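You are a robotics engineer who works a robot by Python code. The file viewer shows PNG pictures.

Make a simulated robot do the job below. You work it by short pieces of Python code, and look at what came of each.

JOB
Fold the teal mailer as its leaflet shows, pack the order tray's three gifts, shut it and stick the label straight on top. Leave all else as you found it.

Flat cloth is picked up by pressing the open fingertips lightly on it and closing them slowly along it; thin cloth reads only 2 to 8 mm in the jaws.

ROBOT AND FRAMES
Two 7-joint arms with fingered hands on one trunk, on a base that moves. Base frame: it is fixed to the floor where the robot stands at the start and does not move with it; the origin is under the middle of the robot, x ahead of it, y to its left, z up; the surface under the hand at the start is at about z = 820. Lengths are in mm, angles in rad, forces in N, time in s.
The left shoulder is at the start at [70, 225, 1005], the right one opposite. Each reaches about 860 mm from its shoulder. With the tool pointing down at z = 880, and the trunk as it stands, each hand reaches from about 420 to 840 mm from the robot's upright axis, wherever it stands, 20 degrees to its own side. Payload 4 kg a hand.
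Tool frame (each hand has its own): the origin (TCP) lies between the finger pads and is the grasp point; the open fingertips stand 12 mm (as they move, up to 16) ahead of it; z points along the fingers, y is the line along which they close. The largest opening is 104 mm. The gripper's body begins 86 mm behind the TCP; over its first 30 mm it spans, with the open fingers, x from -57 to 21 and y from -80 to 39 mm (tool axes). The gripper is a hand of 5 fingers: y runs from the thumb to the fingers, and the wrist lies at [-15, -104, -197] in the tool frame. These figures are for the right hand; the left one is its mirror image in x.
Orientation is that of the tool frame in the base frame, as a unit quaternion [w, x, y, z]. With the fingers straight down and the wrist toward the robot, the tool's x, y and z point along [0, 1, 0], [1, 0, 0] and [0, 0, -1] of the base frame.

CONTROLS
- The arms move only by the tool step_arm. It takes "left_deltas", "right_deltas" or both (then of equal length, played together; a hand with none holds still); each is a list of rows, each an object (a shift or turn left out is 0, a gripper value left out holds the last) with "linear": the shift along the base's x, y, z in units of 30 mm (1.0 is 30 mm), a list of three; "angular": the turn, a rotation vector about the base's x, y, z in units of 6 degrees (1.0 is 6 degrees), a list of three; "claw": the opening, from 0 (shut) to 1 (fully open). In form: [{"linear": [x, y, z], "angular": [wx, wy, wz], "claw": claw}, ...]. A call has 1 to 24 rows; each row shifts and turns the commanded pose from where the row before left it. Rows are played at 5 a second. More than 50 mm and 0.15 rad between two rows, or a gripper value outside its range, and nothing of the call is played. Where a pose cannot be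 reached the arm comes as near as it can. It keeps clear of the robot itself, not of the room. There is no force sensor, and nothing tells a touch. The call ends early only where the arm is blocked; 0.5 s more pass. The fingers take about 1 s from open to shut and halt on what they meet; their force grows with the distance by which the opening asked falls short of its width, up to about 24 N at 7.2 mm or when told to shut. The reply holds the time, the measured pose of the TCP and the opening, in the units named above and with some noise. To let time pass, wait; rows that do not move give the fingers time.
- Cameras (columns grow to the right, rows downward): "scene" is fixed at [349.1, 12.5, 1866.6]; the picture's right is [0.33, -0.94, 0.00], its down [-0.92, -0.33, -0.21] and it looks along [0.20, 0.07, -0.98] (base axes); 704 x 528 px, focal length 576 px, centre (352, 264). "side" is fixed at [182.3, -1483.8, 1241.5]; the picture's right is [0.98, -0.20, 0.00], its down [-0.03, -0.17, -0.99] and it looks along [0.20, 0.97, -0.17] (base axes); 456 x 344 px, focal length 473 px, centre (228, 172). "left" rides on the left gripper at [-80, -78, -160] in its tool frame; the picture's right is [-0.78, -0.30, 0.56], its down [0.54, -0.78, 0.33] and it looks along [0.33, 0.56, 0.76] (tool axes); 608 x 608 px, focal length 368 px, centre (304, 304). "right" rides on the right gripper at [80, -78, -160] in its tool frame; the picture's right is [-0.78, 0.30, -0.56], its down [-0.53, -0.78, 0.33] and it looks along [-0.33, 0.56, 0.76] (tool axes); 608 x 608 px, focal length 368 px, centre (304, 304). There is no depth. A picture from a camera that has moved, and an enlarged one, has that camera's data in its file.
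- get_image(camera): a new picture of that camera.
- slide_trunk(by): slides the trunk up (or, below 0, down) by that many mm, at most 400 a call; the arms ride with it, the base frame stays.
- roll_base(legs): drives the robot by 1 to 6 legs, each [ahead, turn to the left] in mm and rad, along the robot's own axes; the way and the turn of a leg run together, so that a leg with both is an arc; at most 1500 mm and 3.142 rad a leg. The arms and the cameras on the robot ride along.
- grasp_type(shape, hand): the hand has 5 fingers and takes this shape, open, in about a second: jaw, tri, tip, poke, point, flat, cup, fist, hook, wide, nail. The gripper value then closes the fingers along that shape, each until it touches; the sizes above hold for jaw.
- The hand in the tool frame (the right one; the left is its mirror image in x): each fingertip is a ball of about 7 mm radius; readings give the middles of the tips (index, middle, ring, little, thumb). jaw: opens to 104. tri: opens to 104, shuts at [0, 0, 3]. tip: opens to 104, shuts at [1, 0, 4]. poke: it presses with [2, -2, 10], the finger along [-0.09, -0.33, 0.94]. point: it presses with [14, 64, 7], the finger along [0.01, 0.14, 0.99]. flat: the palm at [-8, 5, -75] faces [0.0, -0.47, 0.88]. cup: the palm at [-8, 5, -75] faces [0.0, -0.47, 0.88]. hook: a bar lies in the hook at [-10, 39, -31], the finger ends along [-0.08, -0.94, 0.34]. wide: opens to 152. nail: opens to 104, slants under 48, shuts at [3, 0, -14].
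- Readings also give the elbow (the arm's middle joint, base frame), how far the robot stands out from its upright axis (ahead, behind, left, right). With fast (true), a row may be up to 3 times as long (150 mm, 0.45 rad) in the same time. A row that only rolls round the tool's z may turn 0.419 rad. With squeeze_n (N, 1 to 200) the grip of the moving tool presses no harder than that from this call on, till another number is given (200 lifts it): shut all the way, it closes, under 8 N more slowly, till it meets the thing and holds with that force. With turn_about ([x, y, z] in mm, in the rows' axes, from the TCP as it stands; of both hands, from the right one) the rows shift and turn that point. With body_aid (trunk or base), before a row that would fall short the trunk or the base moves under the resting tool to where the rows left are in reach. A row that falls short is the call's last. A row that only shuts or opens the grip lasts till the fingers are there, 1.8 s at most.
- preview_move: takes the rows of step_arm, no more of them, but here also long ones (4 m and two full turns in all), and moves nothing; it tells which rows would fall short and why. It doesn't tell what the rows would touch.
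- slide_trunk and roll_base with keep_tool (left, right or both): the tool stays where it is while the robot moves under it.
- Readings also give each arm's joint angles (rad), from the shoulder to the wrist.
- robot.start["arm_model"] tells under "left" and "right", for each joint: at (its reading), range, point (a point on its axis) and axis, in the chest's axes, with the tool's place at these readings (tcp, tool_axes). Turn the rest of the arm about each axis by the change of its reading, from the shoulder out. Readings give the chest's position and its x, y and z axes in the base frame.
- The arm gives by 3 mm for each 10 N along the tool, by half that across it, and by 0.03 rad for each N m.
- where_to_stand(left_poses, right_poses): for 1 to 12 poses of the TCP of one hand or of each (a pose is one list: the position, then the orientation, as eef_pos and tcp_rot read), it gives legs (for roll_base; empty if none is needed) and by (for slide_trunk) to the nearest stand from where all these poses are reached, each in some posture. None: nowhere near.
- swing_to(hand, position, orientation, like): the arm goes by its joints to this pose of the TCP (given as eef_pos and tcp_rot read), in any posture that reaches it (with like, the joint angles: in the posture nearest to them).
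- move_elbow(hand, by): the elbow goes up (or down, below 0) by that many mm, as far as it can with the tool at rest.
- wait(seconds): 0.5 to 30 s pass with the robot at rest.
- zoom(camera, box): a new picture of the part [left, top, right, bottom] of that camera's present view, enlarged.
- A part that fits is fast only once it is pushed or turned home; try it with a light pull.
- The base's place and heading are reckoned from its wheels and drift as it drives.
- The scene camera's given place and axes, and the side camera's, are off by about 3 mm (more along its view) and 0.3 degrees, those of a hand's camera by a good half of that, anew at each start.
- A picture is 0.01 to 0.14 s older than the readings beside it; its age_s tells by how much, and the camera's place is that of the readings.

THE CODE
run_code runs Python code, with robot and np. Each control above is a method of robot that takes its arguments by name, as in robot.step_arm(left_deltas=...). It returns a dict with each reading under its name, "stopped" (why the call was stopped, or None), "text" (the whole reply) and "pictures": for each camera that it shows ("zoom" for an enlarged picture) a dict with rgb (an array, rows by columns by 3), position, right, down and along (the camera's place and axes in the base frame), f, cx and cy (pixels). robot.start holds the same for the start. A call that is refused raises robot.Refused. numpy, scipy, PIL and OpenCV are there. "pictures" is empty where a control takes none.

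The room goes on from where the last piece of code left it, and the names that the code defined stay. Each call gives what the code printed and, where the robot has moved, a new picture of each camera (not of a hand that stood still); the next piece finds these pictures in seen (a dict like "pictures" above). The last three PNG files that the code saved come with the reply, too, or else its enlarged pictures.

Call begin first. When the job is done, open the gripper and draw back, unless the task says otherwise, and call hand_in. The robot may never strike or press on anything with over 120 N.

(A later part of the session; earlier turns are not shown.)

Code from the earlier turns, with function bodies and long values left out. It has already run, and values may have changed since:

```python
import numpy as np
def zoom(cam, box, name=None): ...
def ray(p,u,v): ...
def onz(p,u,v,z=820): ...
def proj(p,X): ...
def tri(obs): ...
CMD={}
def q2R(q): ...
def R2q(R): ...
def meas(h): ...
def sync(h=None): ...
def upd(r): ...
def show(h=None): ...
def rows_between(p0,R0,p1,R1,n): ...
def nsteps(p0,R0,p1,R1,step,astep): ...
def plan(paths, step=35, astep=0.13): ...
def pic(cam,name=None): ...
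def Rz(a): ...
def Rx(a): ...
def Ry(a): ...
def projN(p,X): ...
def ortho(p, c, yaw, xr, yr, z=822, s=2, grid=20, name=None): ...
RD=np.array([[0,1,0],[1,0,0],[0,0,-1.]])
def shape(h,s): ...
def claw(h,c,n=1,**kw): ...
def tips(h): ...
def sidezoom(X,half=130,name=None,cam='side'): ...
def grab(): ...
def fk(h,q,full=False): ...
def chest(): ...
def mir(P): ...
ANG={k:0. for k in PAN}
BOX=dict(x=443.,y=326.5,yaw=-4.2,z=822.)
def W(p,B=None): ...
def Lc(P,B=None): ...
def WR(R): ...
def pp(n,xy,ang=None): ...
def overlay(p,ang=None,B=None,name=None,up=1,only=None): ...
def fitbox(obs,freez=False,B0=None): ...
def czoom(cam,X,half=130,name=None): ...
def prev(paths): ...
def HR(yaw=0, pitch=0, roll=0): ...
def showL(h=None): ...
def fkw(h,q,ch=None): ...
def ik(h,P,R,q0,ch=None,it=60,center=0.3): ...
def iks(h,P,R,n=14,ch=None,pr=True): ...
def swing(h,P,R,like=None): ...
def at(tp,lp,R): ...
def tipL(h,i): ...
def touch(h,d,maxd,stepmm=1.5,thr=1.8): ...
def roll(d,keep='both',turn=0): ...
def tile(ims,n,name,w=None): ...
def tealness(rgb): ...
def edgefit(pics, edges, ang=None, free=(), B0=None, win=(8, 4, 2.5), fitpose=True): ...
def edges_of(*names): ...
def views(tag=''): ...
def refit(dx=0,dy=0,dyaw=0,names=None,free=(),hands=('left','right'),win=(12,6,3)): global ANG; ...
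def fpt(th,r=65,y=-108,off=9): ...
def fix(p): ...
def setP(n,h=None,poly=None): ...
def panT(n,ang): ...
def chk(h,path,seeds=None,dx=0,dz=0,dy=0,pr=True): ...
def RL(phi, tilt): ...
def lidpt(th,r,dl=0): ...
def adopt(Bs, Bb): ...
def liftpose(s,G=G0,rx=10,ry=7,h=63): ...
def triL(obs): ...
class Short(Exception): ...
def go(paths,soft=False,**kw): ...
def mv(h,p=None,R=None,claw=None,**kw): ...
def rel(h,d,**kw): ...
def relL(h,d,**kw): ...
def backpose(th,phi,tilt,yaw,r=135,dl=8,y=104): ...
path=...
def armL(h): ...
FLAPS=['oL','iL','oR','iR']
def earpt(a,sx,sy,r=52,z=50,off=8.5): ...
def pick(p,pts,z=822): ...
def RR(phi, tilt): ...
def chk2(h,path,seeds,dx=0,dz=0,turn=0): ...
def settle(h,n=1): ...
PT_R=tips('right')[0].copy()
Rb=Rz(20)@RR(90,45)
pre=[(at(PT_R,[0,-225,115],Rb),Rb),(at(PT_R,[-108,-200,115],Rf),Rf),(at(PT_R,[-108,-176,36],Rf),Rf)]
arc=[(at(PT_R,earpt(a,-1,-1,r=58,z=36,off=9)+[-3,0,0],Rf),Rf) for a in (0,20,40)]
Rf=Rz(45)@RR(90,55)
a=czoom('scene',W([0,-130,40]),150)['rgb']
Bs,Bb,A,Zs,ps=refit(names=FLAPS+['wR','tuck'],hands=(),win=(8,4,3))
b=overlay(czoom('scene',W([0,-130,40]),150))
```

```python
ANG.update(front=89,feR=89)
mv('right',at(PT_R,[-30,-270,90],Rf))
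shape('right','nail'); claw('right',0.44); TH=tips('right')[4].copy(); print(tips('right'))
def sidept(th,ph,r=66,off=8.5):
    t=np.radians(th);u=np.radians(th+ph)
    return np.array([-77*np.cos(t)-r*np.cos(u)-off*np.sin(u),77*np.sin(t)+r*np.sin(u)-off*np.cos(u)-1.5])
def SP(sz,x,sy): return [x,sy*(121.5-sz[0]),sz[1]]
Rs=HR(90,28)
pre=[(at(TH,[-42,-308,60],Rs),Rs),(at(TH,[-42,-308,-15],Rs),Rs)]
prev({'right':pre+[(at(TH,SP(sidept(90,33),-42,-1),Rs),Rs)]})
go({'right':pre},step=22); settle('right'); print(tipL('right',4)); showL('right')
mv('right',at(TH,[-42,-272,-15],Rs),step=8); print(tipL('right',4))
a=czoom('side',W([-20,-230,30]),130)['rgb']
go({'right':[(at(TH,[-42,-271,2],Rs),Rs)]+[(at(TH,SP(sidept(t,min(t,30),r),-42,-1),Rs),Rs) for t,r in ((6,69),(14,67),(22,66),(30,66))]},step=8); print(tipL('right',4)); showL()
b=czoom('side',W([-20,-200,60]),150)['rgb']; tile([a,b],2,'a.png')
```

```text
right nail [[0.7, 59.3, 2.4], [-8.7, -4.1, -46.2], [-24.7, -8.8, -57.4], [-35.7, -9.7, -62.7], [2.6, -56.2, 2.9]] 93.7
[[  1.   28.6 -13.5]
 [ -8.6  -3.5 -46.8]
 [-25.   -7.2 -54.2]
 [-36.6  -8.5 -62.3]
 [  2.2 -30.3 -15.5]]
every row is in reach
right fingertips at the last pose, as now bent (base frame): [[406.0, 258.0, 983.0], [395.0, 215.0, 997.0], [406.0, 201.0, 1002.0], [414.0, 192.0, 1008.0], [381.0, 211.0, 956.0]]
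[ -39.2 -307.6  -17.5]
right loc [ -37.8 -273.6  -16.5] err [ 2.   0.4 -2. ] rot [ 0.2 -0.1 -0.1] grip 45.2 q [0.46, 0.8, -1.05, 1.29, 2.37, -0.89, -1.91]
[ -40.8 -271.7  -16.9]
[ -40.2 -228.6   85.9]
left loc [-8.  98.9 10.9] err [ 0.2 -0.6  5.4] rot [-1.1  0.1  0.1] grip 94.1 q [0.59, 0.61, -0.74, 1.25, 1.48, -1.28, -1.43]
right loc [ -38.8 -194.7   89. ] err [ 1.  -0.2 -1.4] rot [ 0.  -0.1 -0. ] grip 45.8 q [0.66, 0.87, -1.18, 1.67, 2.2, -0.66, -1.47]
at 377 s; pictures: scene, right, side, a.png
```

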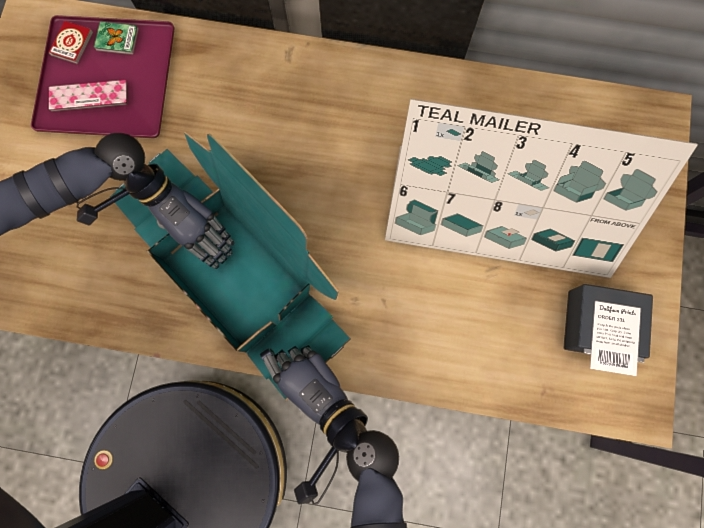

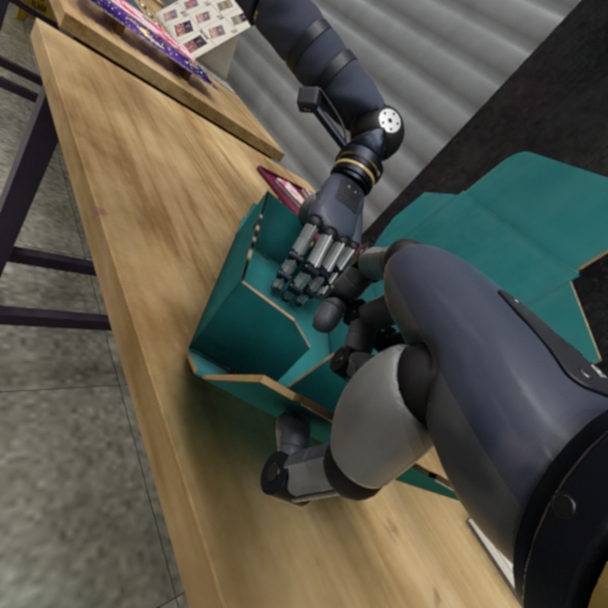

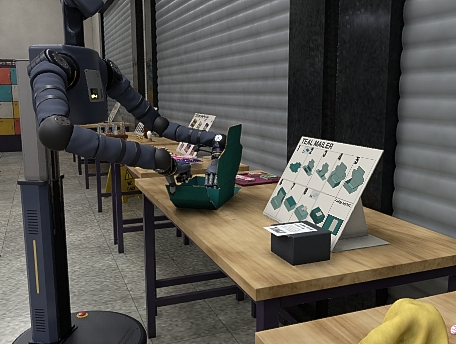

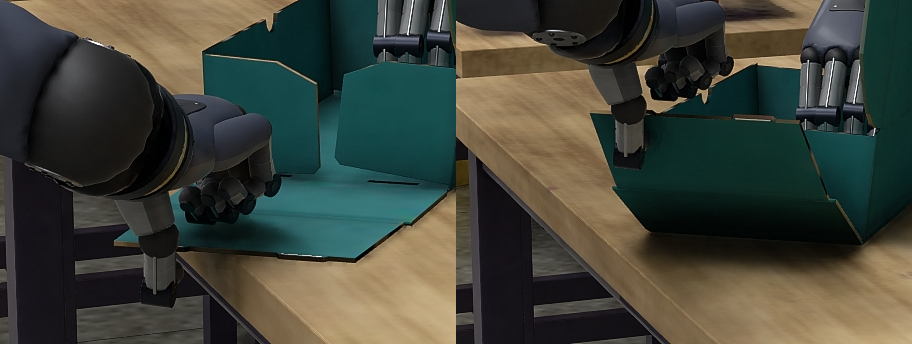

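```python
ANG.update(oR=30,sR=15,iR=15)
a=overlay(pic('right'))
go({'right':[(at(TH,SP(sidept(t,30),-40,-1),Rs),Rs) for t in (42,54,66,78)]},step=9); showL()
ANG.update(oR=78)
b=overlay(pic('right')); c=overlay(czoom('scene',W([0,-130,60]),170))
go({'right':[(at(TH,SP(sidept(t,p),-38,-1),Rs),Rs) for t,p in ((90,32),(90,42))]},step=8); showL()
ANG.update(oR=90,sR=21,iR=21)
d=overlay(pic('right')); e=overlay(czoom('scene',W([0,-130,60]),170))
tile([a,b,d],3,'a.png'); tile([c,e],2,'b.png')
```

```text
left loc [ -8.9 100.2  11.3] err [-0.7  0.8  5.8] rot [-1.1  0.1  0.1] grip 94.1 q [0.59, 0.61, -0.75, 1.24, 1.48, -1.28, -1.43]
right loc [-36.5 -92.1 138.5] err [ 1.3 -1.  -1.3] rot [ 0.  -0.   0.1] grip 45.4 q [0.88, 0.7, -1.35, 1.73, 1.94, -0.5, -1.05]
left loc [ -8.8 100.1  11.4] err [-0.6  0.6  5.9] rot [-1.2  0.   0.1] grip 94.1 q [0.59, 0.61, -0.74, 1.25, 1.48, -1.28, -1.43]
right loc [-34.6 -51.  129.2] err [ 1.2 -1.4 -1.6] rot [ 0.  -0.1 -0. ] grip 44.1 q [0.92, 0.59, -1.42, 1.66, 1.88, -0.45, -0.98]
at 386 s; pictures: scene, right, side, a.png, b.png
```

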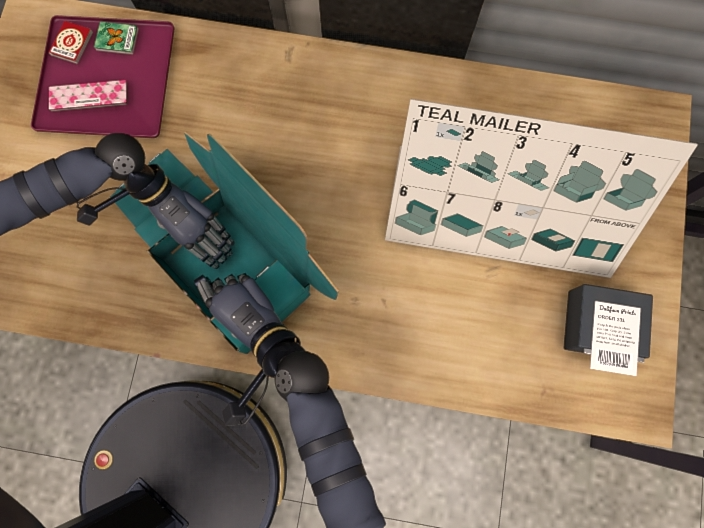

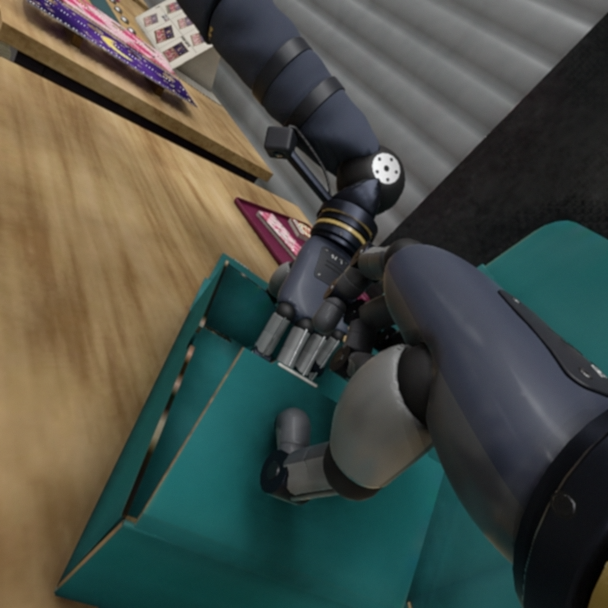

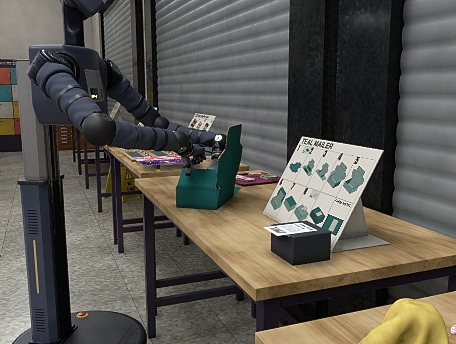

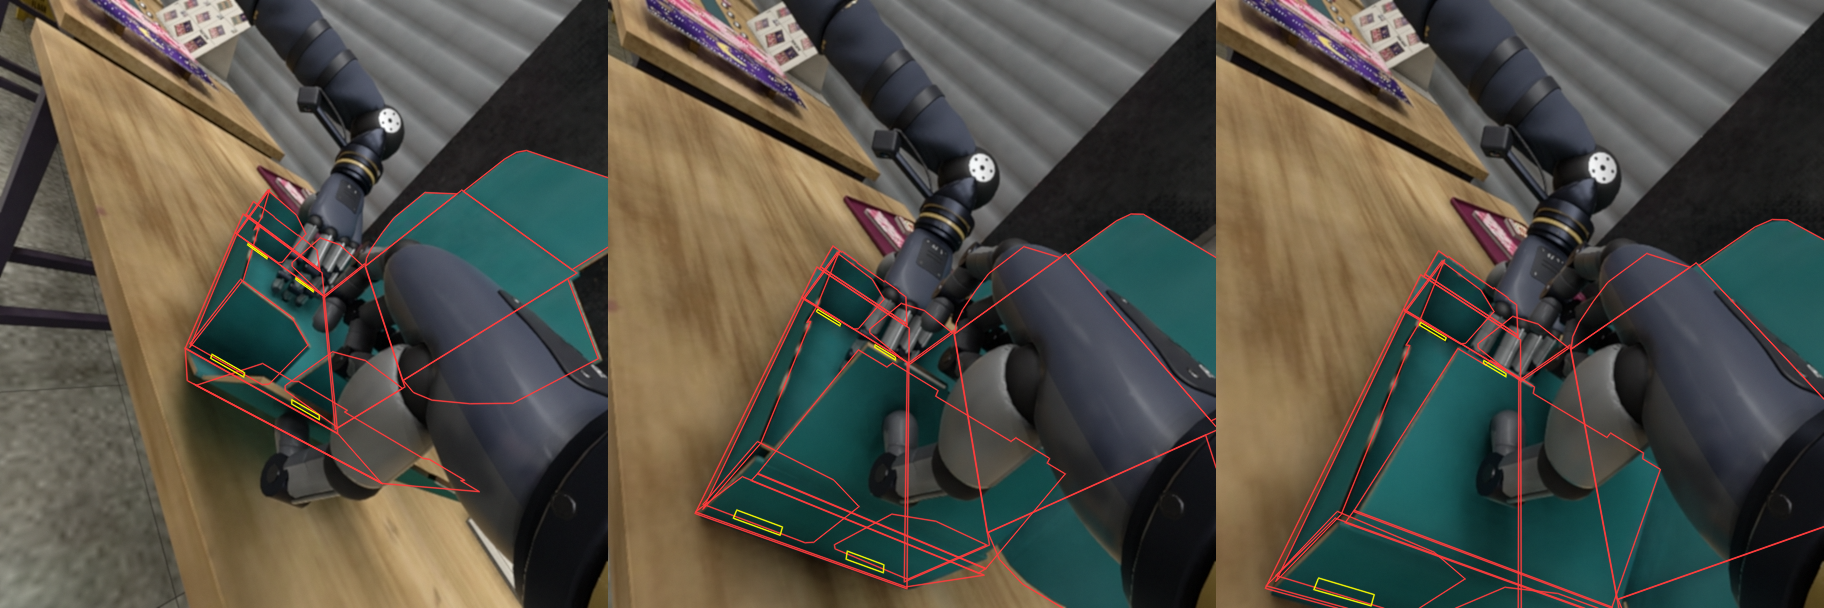

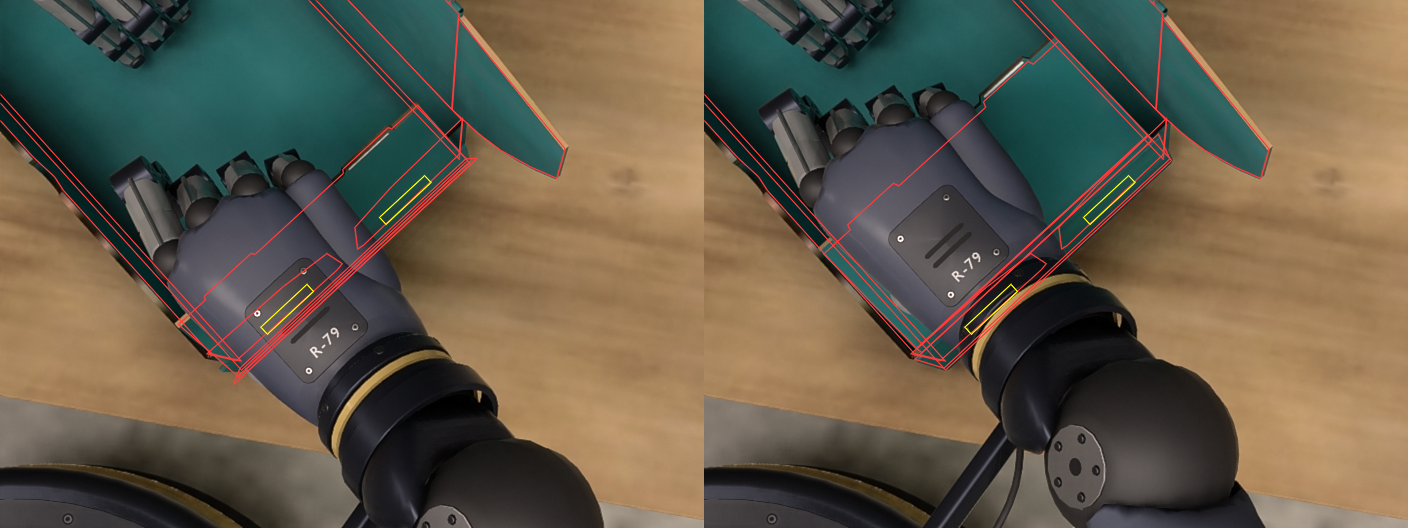

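```python
go({'right':[(at(TH,SP(sidept(t,p),-38,-1),Rs),Rs) for t,p in ((85,28),(72,18),(60,6),(50,0))]+[(at(TH,[-38,-235,125],Rs),Rs),(at(TH,[-38,-280,175],Rs),Rs)]},step=14)
ANG.update(oR=55,sR=0,iR=0)
Bs,Bb,A,Zs,ps=refit(names=['oL','iL','wR','tuck','wL'],hands=(),win=(8,4,3)); BOX.update(Bs)
overlay(pic('right'),name='a.png',up=1.5); overlay(czoom('side',W([0,-100,80]),230),name='b.png',up=2);
```

```text
n 139 rms 0.55 {'x': 458.13, 'y': 276.5, 'yaw': -26.38, 'z': 822.0} {}
at 394 s; pictures: scene, right, side, a.png, b.png
```

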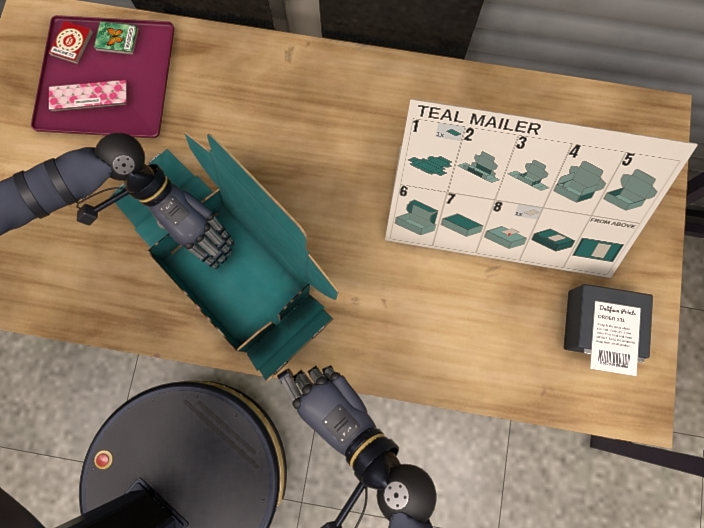

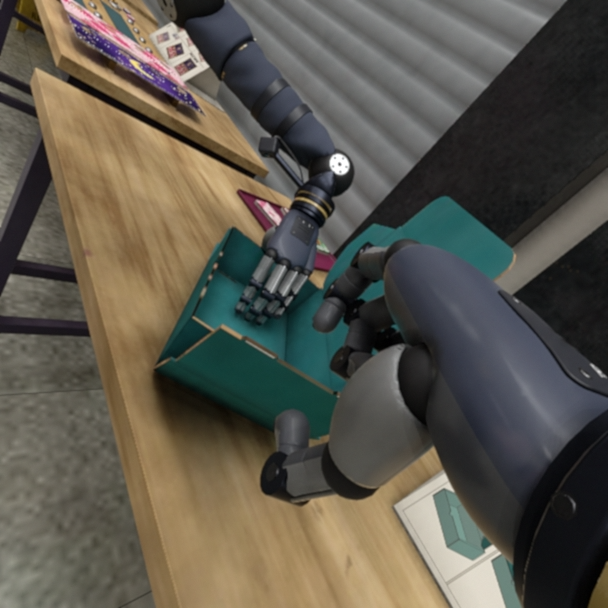

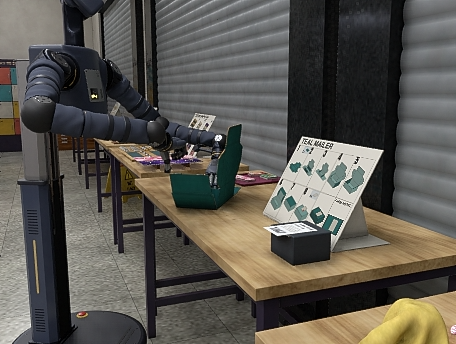

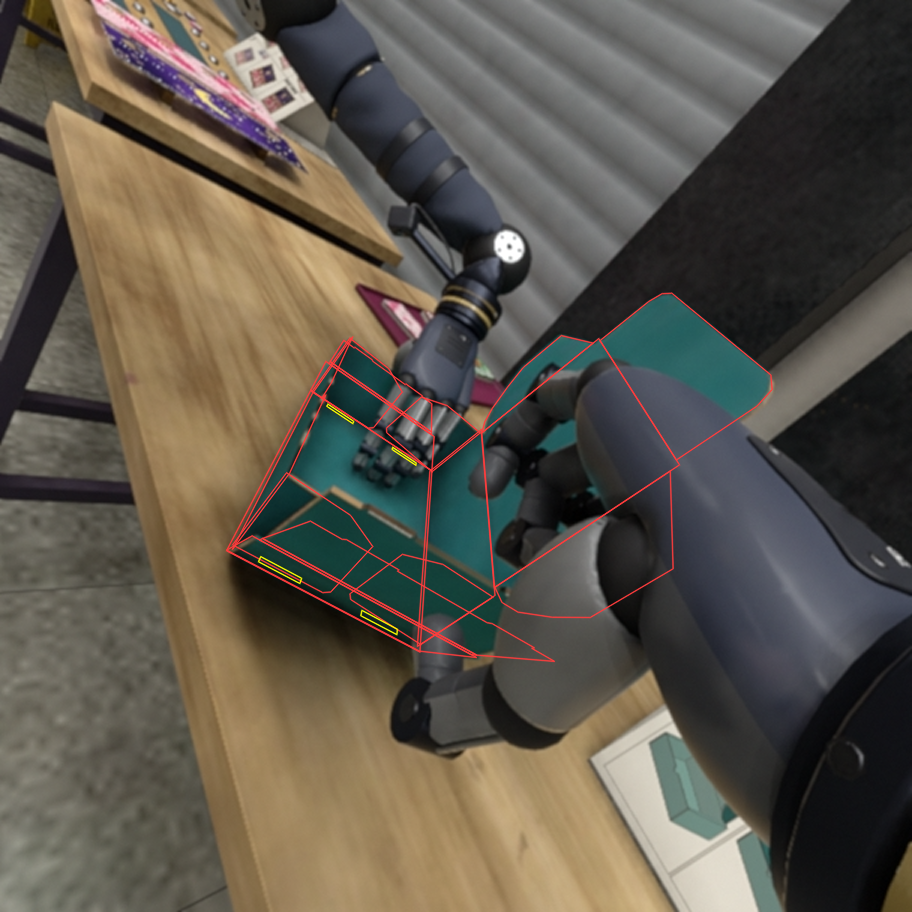

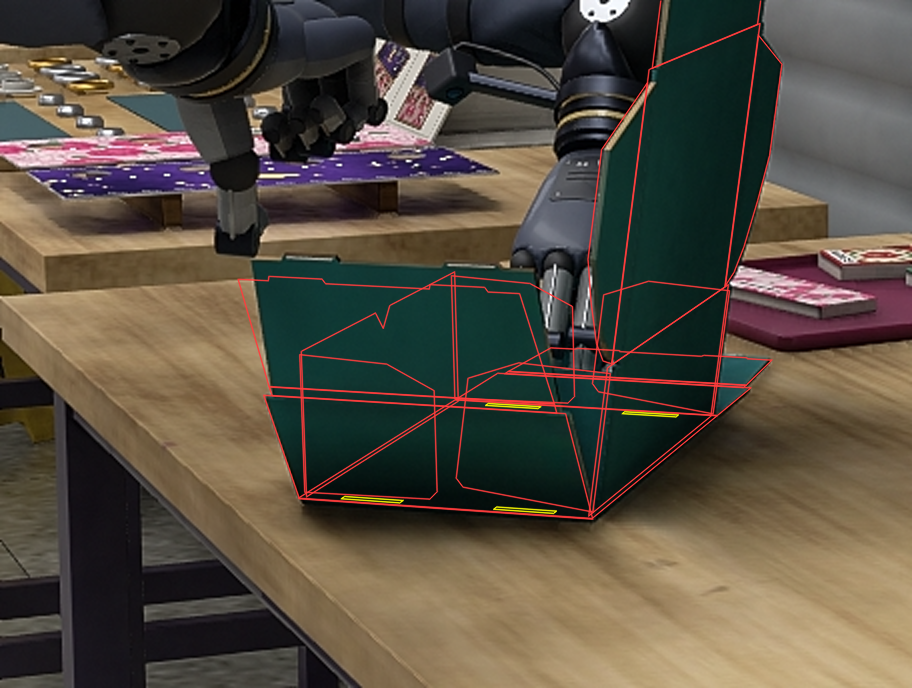

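```python
ANG.update(oR=55,sR=8,iR=9)
relL('left',[-3,0,115],step=15)
go({'left':[(W([-25,320,130]),HR(-90,28))]},step=28)
shape('left','nail'); claw('left',0.46); THL=tips('left')[4].copy(); print(tips('left'))
mv('right',W([-60,-230,215]),HR(60,10))
shape('right','jaw'); claw('right',0.5)
path=[(W([-80,-60,190]),HR(20)),(W([-76,45,130]),HR(0)),(W([-76,45,48]),HR(0))]
prev({'right':path}); go({'right':path[:2]},step=28); settle('right'); showL('right'); go({'right':path[2:]},step=15); showL('right')
claw('right',0,squeeze_n=18); print(tips('right'))
def tippose(rx,ry,h,G=np.array([-76,45,48.])):
    R=Rx(rx)@Ry(ry); c=np.array([78,-121.5,-3]); return W(R@(G-c)+c+[0,0,h]),WR(R@RD)
go({'right':[tippose(3.5,1,0),tippose(7,2,1)]},step=5); showL('right')
czoom('side',W([0,100,60]),260,'a.png'); pic('left','b.png');
```

```text
!! ['left hand out of reach, approached as far as the arm can: row 8 (row 8: joint 6 at its end (1 is at the shoulder); short by 15.0 mm and 0.035 rad)']
Traceback (most recent call last):
  File "code71", line 4, in <module>
    go({'left':[(W([-25,320,130]),HR(-90,28))]},step=28)
    ~~^^^^^^^^^^^^^^^^^^^^^^^^^^^^^^^^^^^^^^^^^^^^^^^^^^
  File "code44", line 6, in go
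    if not ok and not soft: raise Short('move fell short')
                            ^^^^^^^^^^^^^^^^^^^^^^^^^^^^^^
Short: move fell short
at 401 s; pictures: scene, left, side
```

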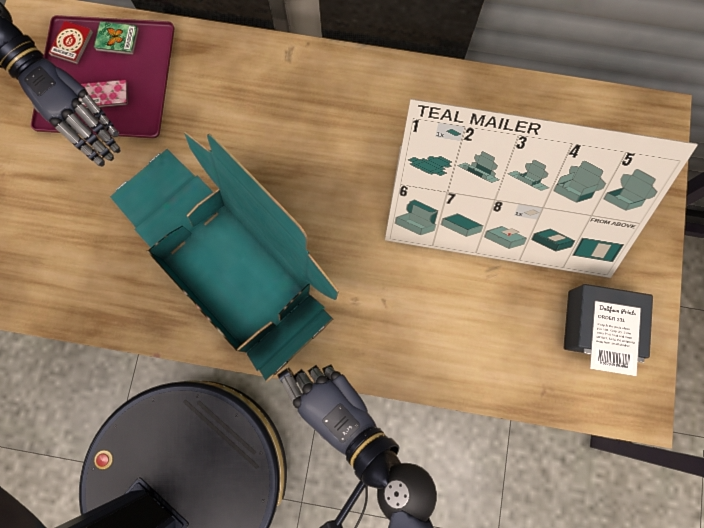

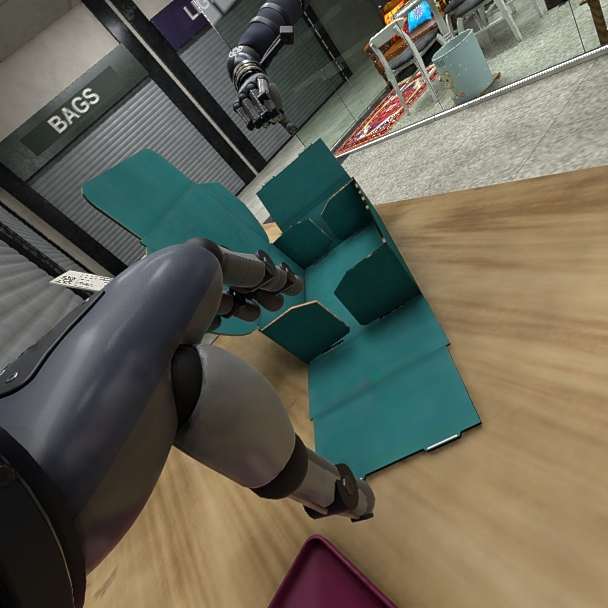

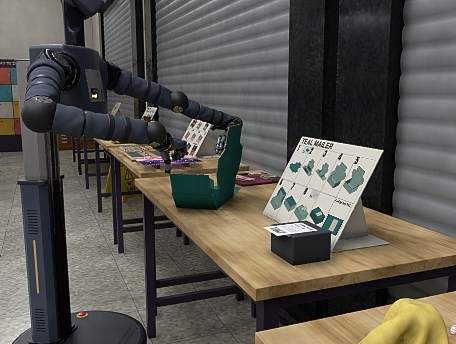

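```python
mv('left',W([-110,290,150]),HR(-70,20))
mv('right',W([-60,-230,215]),HR(60,10))
shape('right','jaw'); claw('right',0.5)
r=upd(robot.roll_base(legs=[[0.,0.205],[35.,0.]],keep_tool='both')); sync(); print([l for l in r['text'].split('\n') if 'short' in l or 'robot x' in l]); showL()
path=[(W([-50,-60,190]),HR(25)),(W([-76,45,130]),HR(0))]
prev({'right':path+[(W([-76,45,48]),HR(0))]}); go({'right':path},step=28); settle('right'); showL('right')
shape('left','nail'); claw('left',0.46); THL=tips('left')[4].copy(); print(tips('left'))
Bs,Bb,A,Zs,ps=refit(names=['oL','iL','wR','tuck','wL'],hands=('left','right'),win=(8,4,3))
overlay(ps[0],None,Bb,name='a.png',up=1.5); overlay(ps[1],None,Bb,name='b.png',up=1.5);
```

```text
right jaw [[5.4, 56.5, 3.9], [-12.0, 52.0, 4.5], [-27.6, 51.1, 1.9], [-43.0, 46.4, -13.5], [0.2, -58.3, 1.8]] 93.5
['robot x, y, heading: [-32.1, 351.0, -0.144]', 'cut short: leg 2']
left loc [-113.2  286.5  147.2] err [0. 0. 0.] rot [0. 0. 0.] grip 94.3 q [0.43, 0.89, -0.34, 1.38, 1.92, -1.52, -1.48]
right loc [ -59.8 -229.3  214.4] err [0. 0. 0.] rot [0. 0. 0.] grip 51.1 q [0.91, 1.51, -1.32, 2.51, 0.8, -0.6, 0.55]
right hand would fall short: row 1 (row 1: joint 4 at its end (1 is at the shoulder); short by 160.0 mm and 0.593 rad; another posture of the arm reaches the last pose; with body_aid the robot looks for a place from which the rows are in reach)
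right fingertips at the last pose, as now bent (base frame): [[441.0, 341.0, 866.0], [433.0, 325.0, 866.0], [427.0, 311.0, 870.0], [421.0, 296.0, 882.0], [378.0, 365.0, 866.0]]
!! ['right hand out of reach, approached as far as the arm can: row 1 (row 1: joint 4 at its end (1 is at the shoulder); short by 12.0 mm and 0.052 rad)']
Traceback (most recent call last):
  File "code72", line 7, in <module>
    prev({'right':path+[(W([-76,45,48]),HR(0))]}); go({'right':path},step=28); settle('right'); showL('right')
                                                   ~~^^^^^^^^^^^^^^^^^^^^^^^^
  File "code44", line 6, in go
    if not ok and not soft: raise Short('move fell short')
                            ^^^^^^^^^^^^^^^^^^^^^^^^^^^^^^
Short: move fell short
at 414 s; pictures: scene, right, left, side
```

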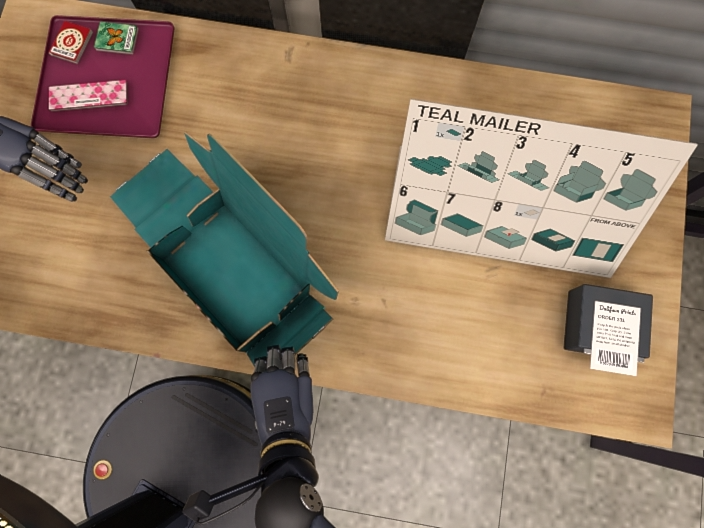

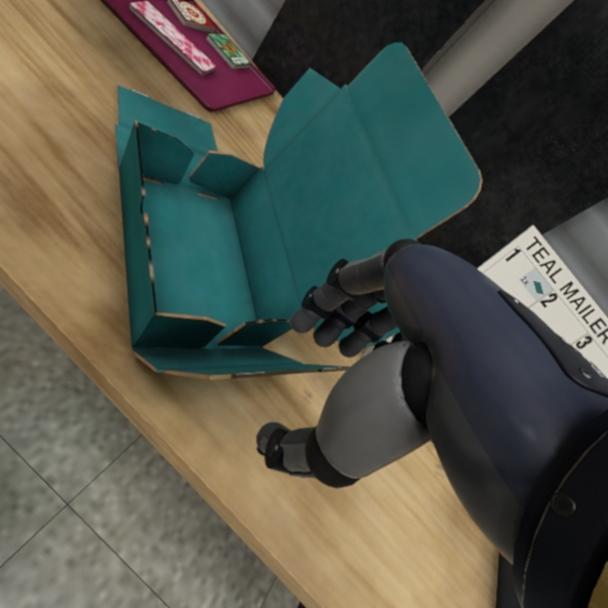

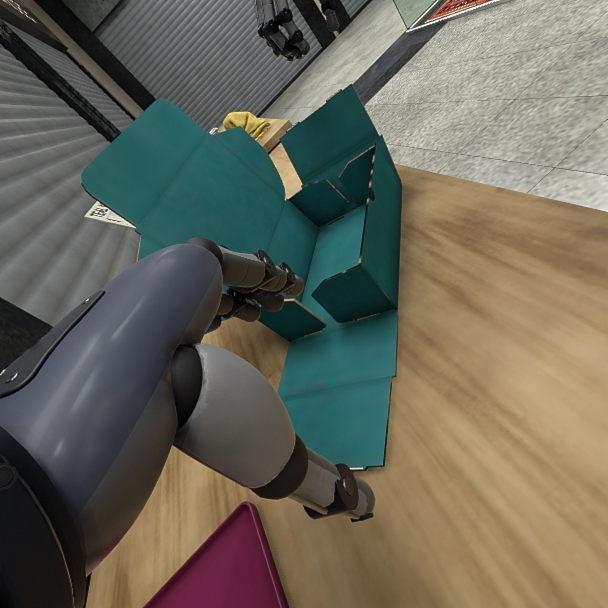

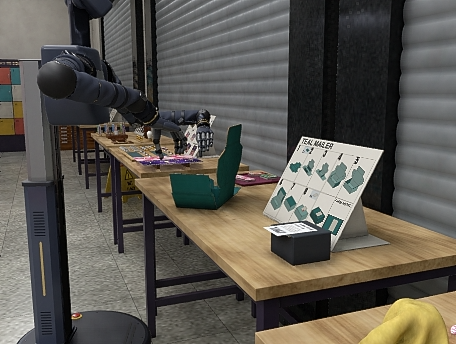

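```python
path=[(W([-20,-170,200]),HR(80,5)),(W([-20,-30,185]),HR(75)),(W([-55,25,160]),HR(40)),(W([-76,45,130]),HR(0))]
r=prev({'right':path+[(W([-76,45,48]),HR(0))]})
if 'every row' in r['text']:
    go({'right':path},step=28); settle('right'); showL('right')
    shape('left','nail'); claw('left',0.46); THL=tips('left')[4].copy(); print(tips('left'))
    Bs,Bb,A,Zs,ps=refit(names=['oL','iL','wR','tuck','wL'],hands=('left','right'),win=(8,4,3))
    overlay(ps[0],None,Bb,name='a.png',up=1.5); overlay(ps[1],None,Bb,name='b.png',up=1.5);
```

```text
every row is in reach
right fingertips at the last pose, as now bent (base frame): [[442.0, 343.0, 866.0], [434.0, 327.0, 866.0], [428.0, 313.0, 870.0], [422.0, 298.0, 882.0], [379.0, 367.0, 867.0]]
right loc [-77.6  46.6 128.9] err [-1.6  1.6 -1.1] rot [ 0.2 -0.4 -0. ] grip 51.1 q [0.86, 0.04, -1.41, 1.78, 0.22, -1.95, 1.71]
left nail [[-0.1, 57.8, 3.1], [9.2, -4.0, -44.9], [24.3, -8.3, -52.4], [36.9, -10.3, -55.5], [-0.2, -59.8, 1.0]] 91.5
[[ -1.5  31.1 -14.2]
 [  8.8  -4.1 -47.3]
 [ 25.2  -7.3 -54.9]
 [ 36.6  -7.9 -60.8]
 [ -0.6 -30.  -13.8]]
n 150 rms 0.55 {'x': 458.12, 'y': 276.53, 'yaw': -26.38, 'z': 822.0} {}
n 173 rms 0.86 {'x': 458.07, 'y': 274.26, 'yaw': -25.79, 'z': 822.0} {}
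at 425 s; pictures: scene, right, left, side, a.png, b.png
```

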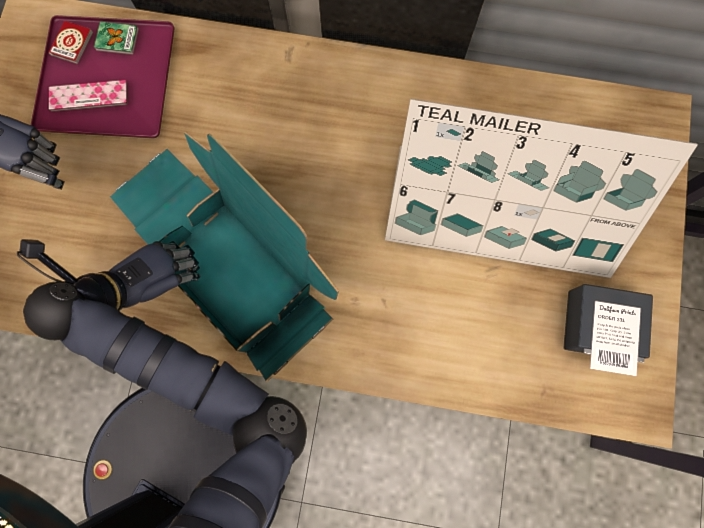

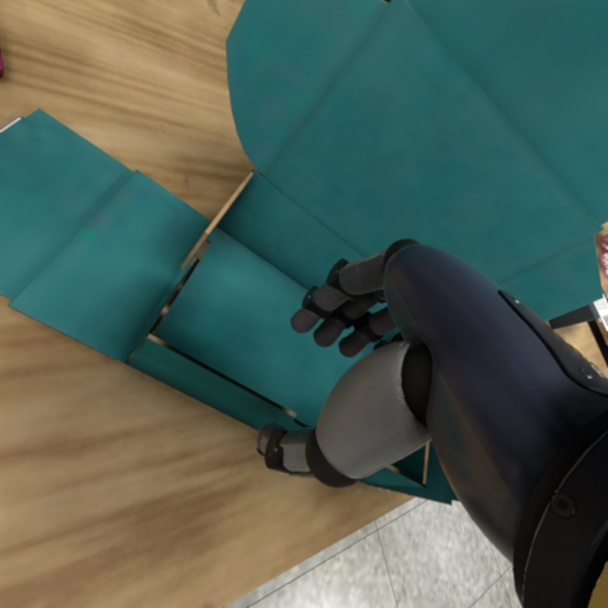

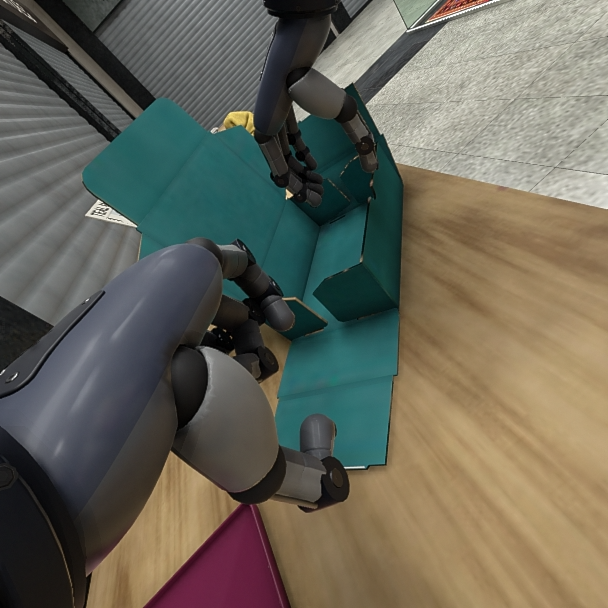

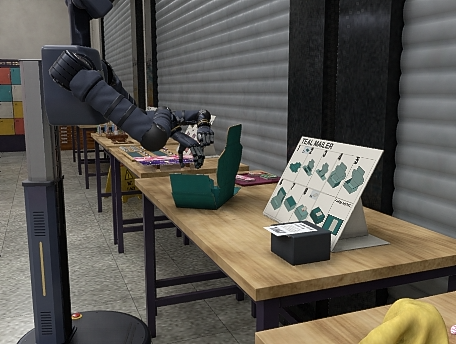

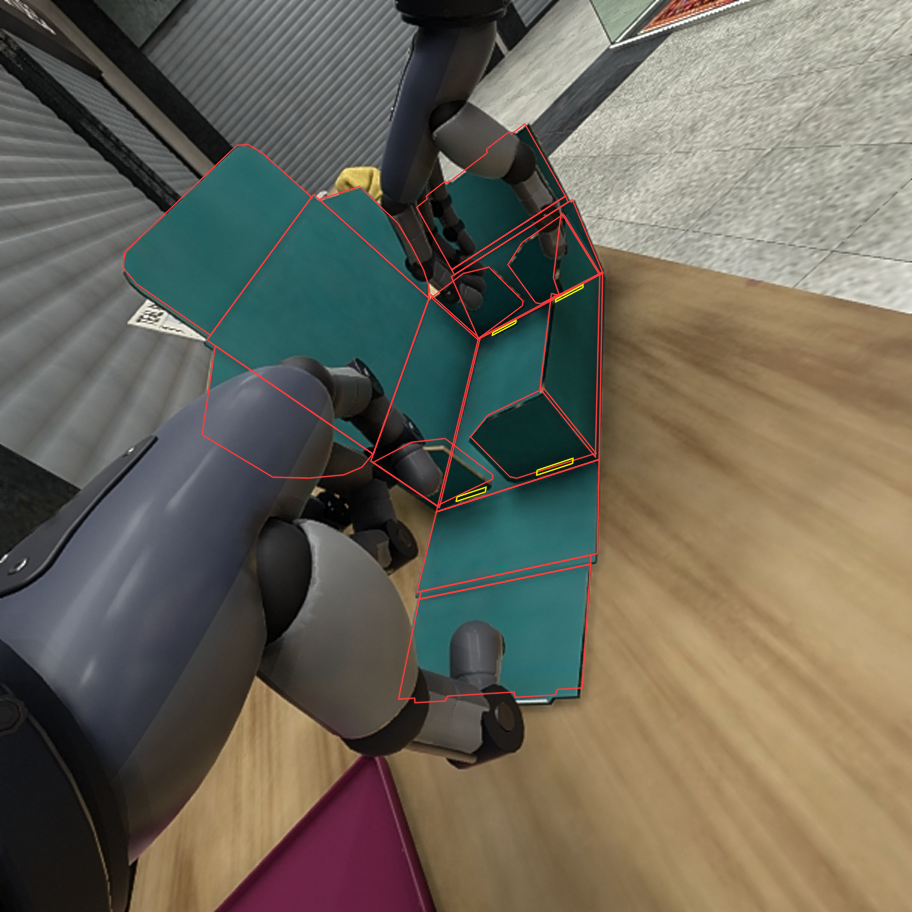

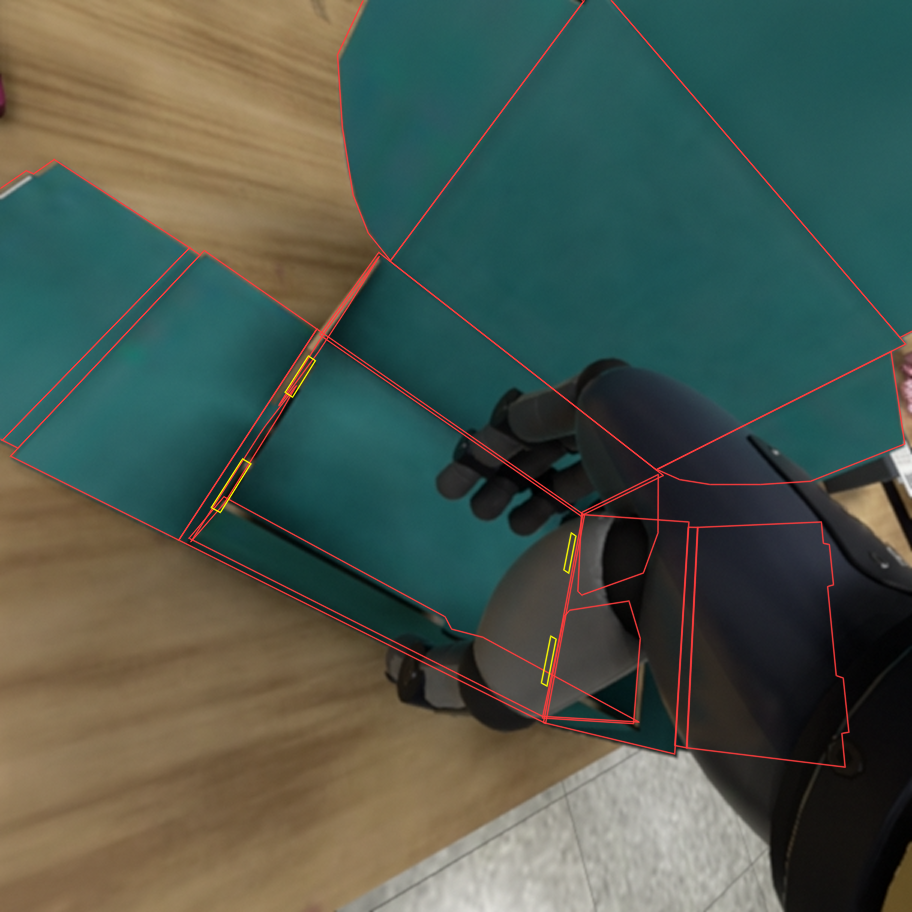

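```python
BOX.update(x=458.,y=275.4,yaw=-26.0)
mv('right',W([-76.5,48,48]),HR(0),step=15); showL('right')
claw('right',0,squeeze_n=20); print(tips('right'))
def tippose(rx,ry,h,yaw=0,G=np.array([-76.5,48,48.]),sh=(0,0,0)):
    R=Rx(rx)@Ry(ry); c=np.array([78,-121.5,-3]); return W(Rz(yaw)@(R@(G-c)+c+[0,0,h])+np.array(sh)),WR(Rz(yaw)@R@RD)
go({'right':[tippose(3.5,1,0),tippose(7,2,1),tippose(7,2,1,10),tippose(7,2,1,20)]},step=6,astep=0.04); showL('right')
czoom('side',W([0,100,60]),260,'a.png'); Zs=czoom('scene',W([0,80,30]),300,'b.png'); PL=pic('left','c.png')
```

```text
right loc [-77.7  48.4  47.7] err [-1.2  0.4 -0.3] rot [-0.  -0.2  0.2] grip 51.1 q [0.77, 0.06, -1.5, 1.62, 0.14, -1.76, 1.75]
[[  6.2   4.5   3.4]
 [-10.1   3.9   2.6]
 [-27.    3.1   0.2]
 [-43.7   3.2 -12. ]
 [  0.7  -8.    2.3]]
right loc [-85.8  12.6  73.1] err [-2.   0.6 -1.5] rot [-0.1 -0.2  0.2] grip 0.2 q [0.81, 0.34, -1.5, 1.94, 0.23, -1.49, 1.55]
at 433 s; pictures: scene, right, side, a.png, b.png, c.png
```

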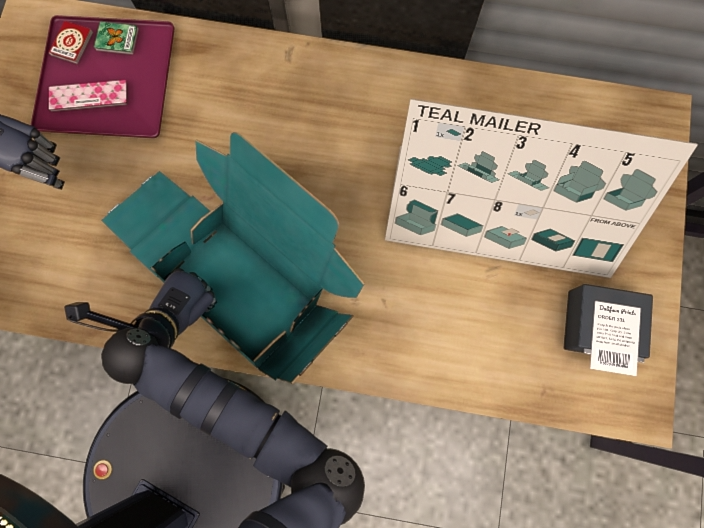

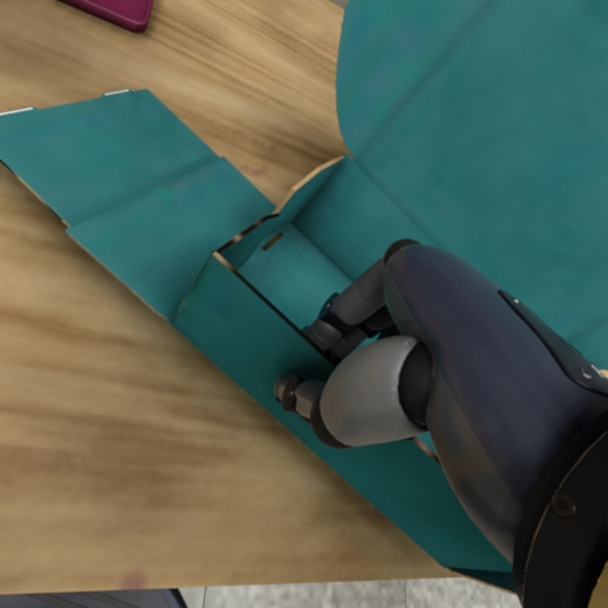

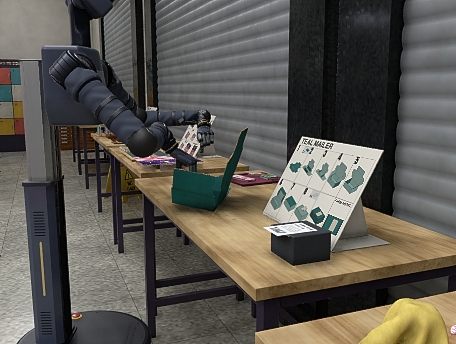

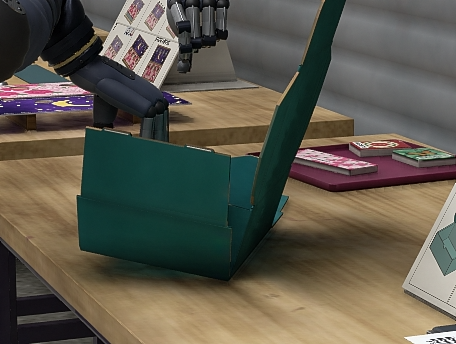

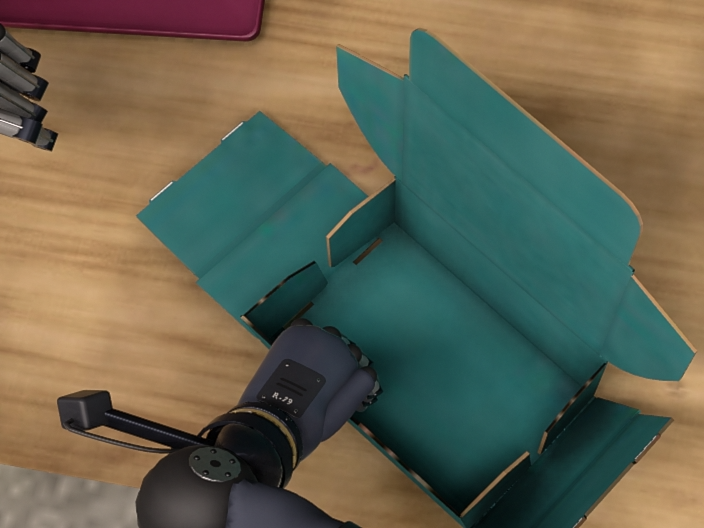

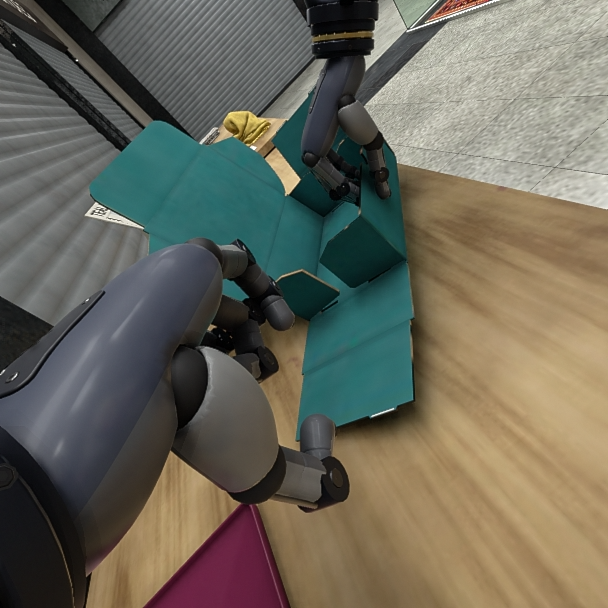

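```python
PR=pic('right')
A1,e1=tri([(Zs,137,215),(PL,414,401)]); A2,e2=tri([(Zs,260,111),(PR,147,89)]); A3,e3=tri([(Zs,198,281),(PL,414,318),(PR,66,231)])
print(Lc(A1),e1,Lc(A2),e2,Lc(A3),e3); d=A2-A1; print(np.degrees(np.arctan2(d[1],d[0])))
```

```text
[-105.4  244.5   23.3] [0.2, 0.2] [ 33.  255.9  -1.5] [0.9, 0.9] [-105.5  161.5   21.9] [1.4, 0.4, 1.4]
-21.29704617913107
at 433 s; pictures: none, as the robot has not moved
```

```python
p,R=CMD['right']; mv('right',p+W([6,0,20])-W([0,0,0]),WR(Rz(9)@Rx(5)@Ry(10)@RD),step=5,astep=0.04); showL('right')
Zs=czoom('scene',W([-20,200,30]),170,'a.png'); PL=pic('left','b.png'); PR=pic('right','c.png')
```

```text
right loc [-80.4  13.3  93.7] err [-2.6  1.4 -0.9] rot [ 0.3 -0.2  0.1] grip 0.2 q [0.84, 0.27, -1.4, 1.89, 0.4, -1.66, 1.61]
at 434 s; pictures: scene, right, side, a.png, b.png, c.png
```

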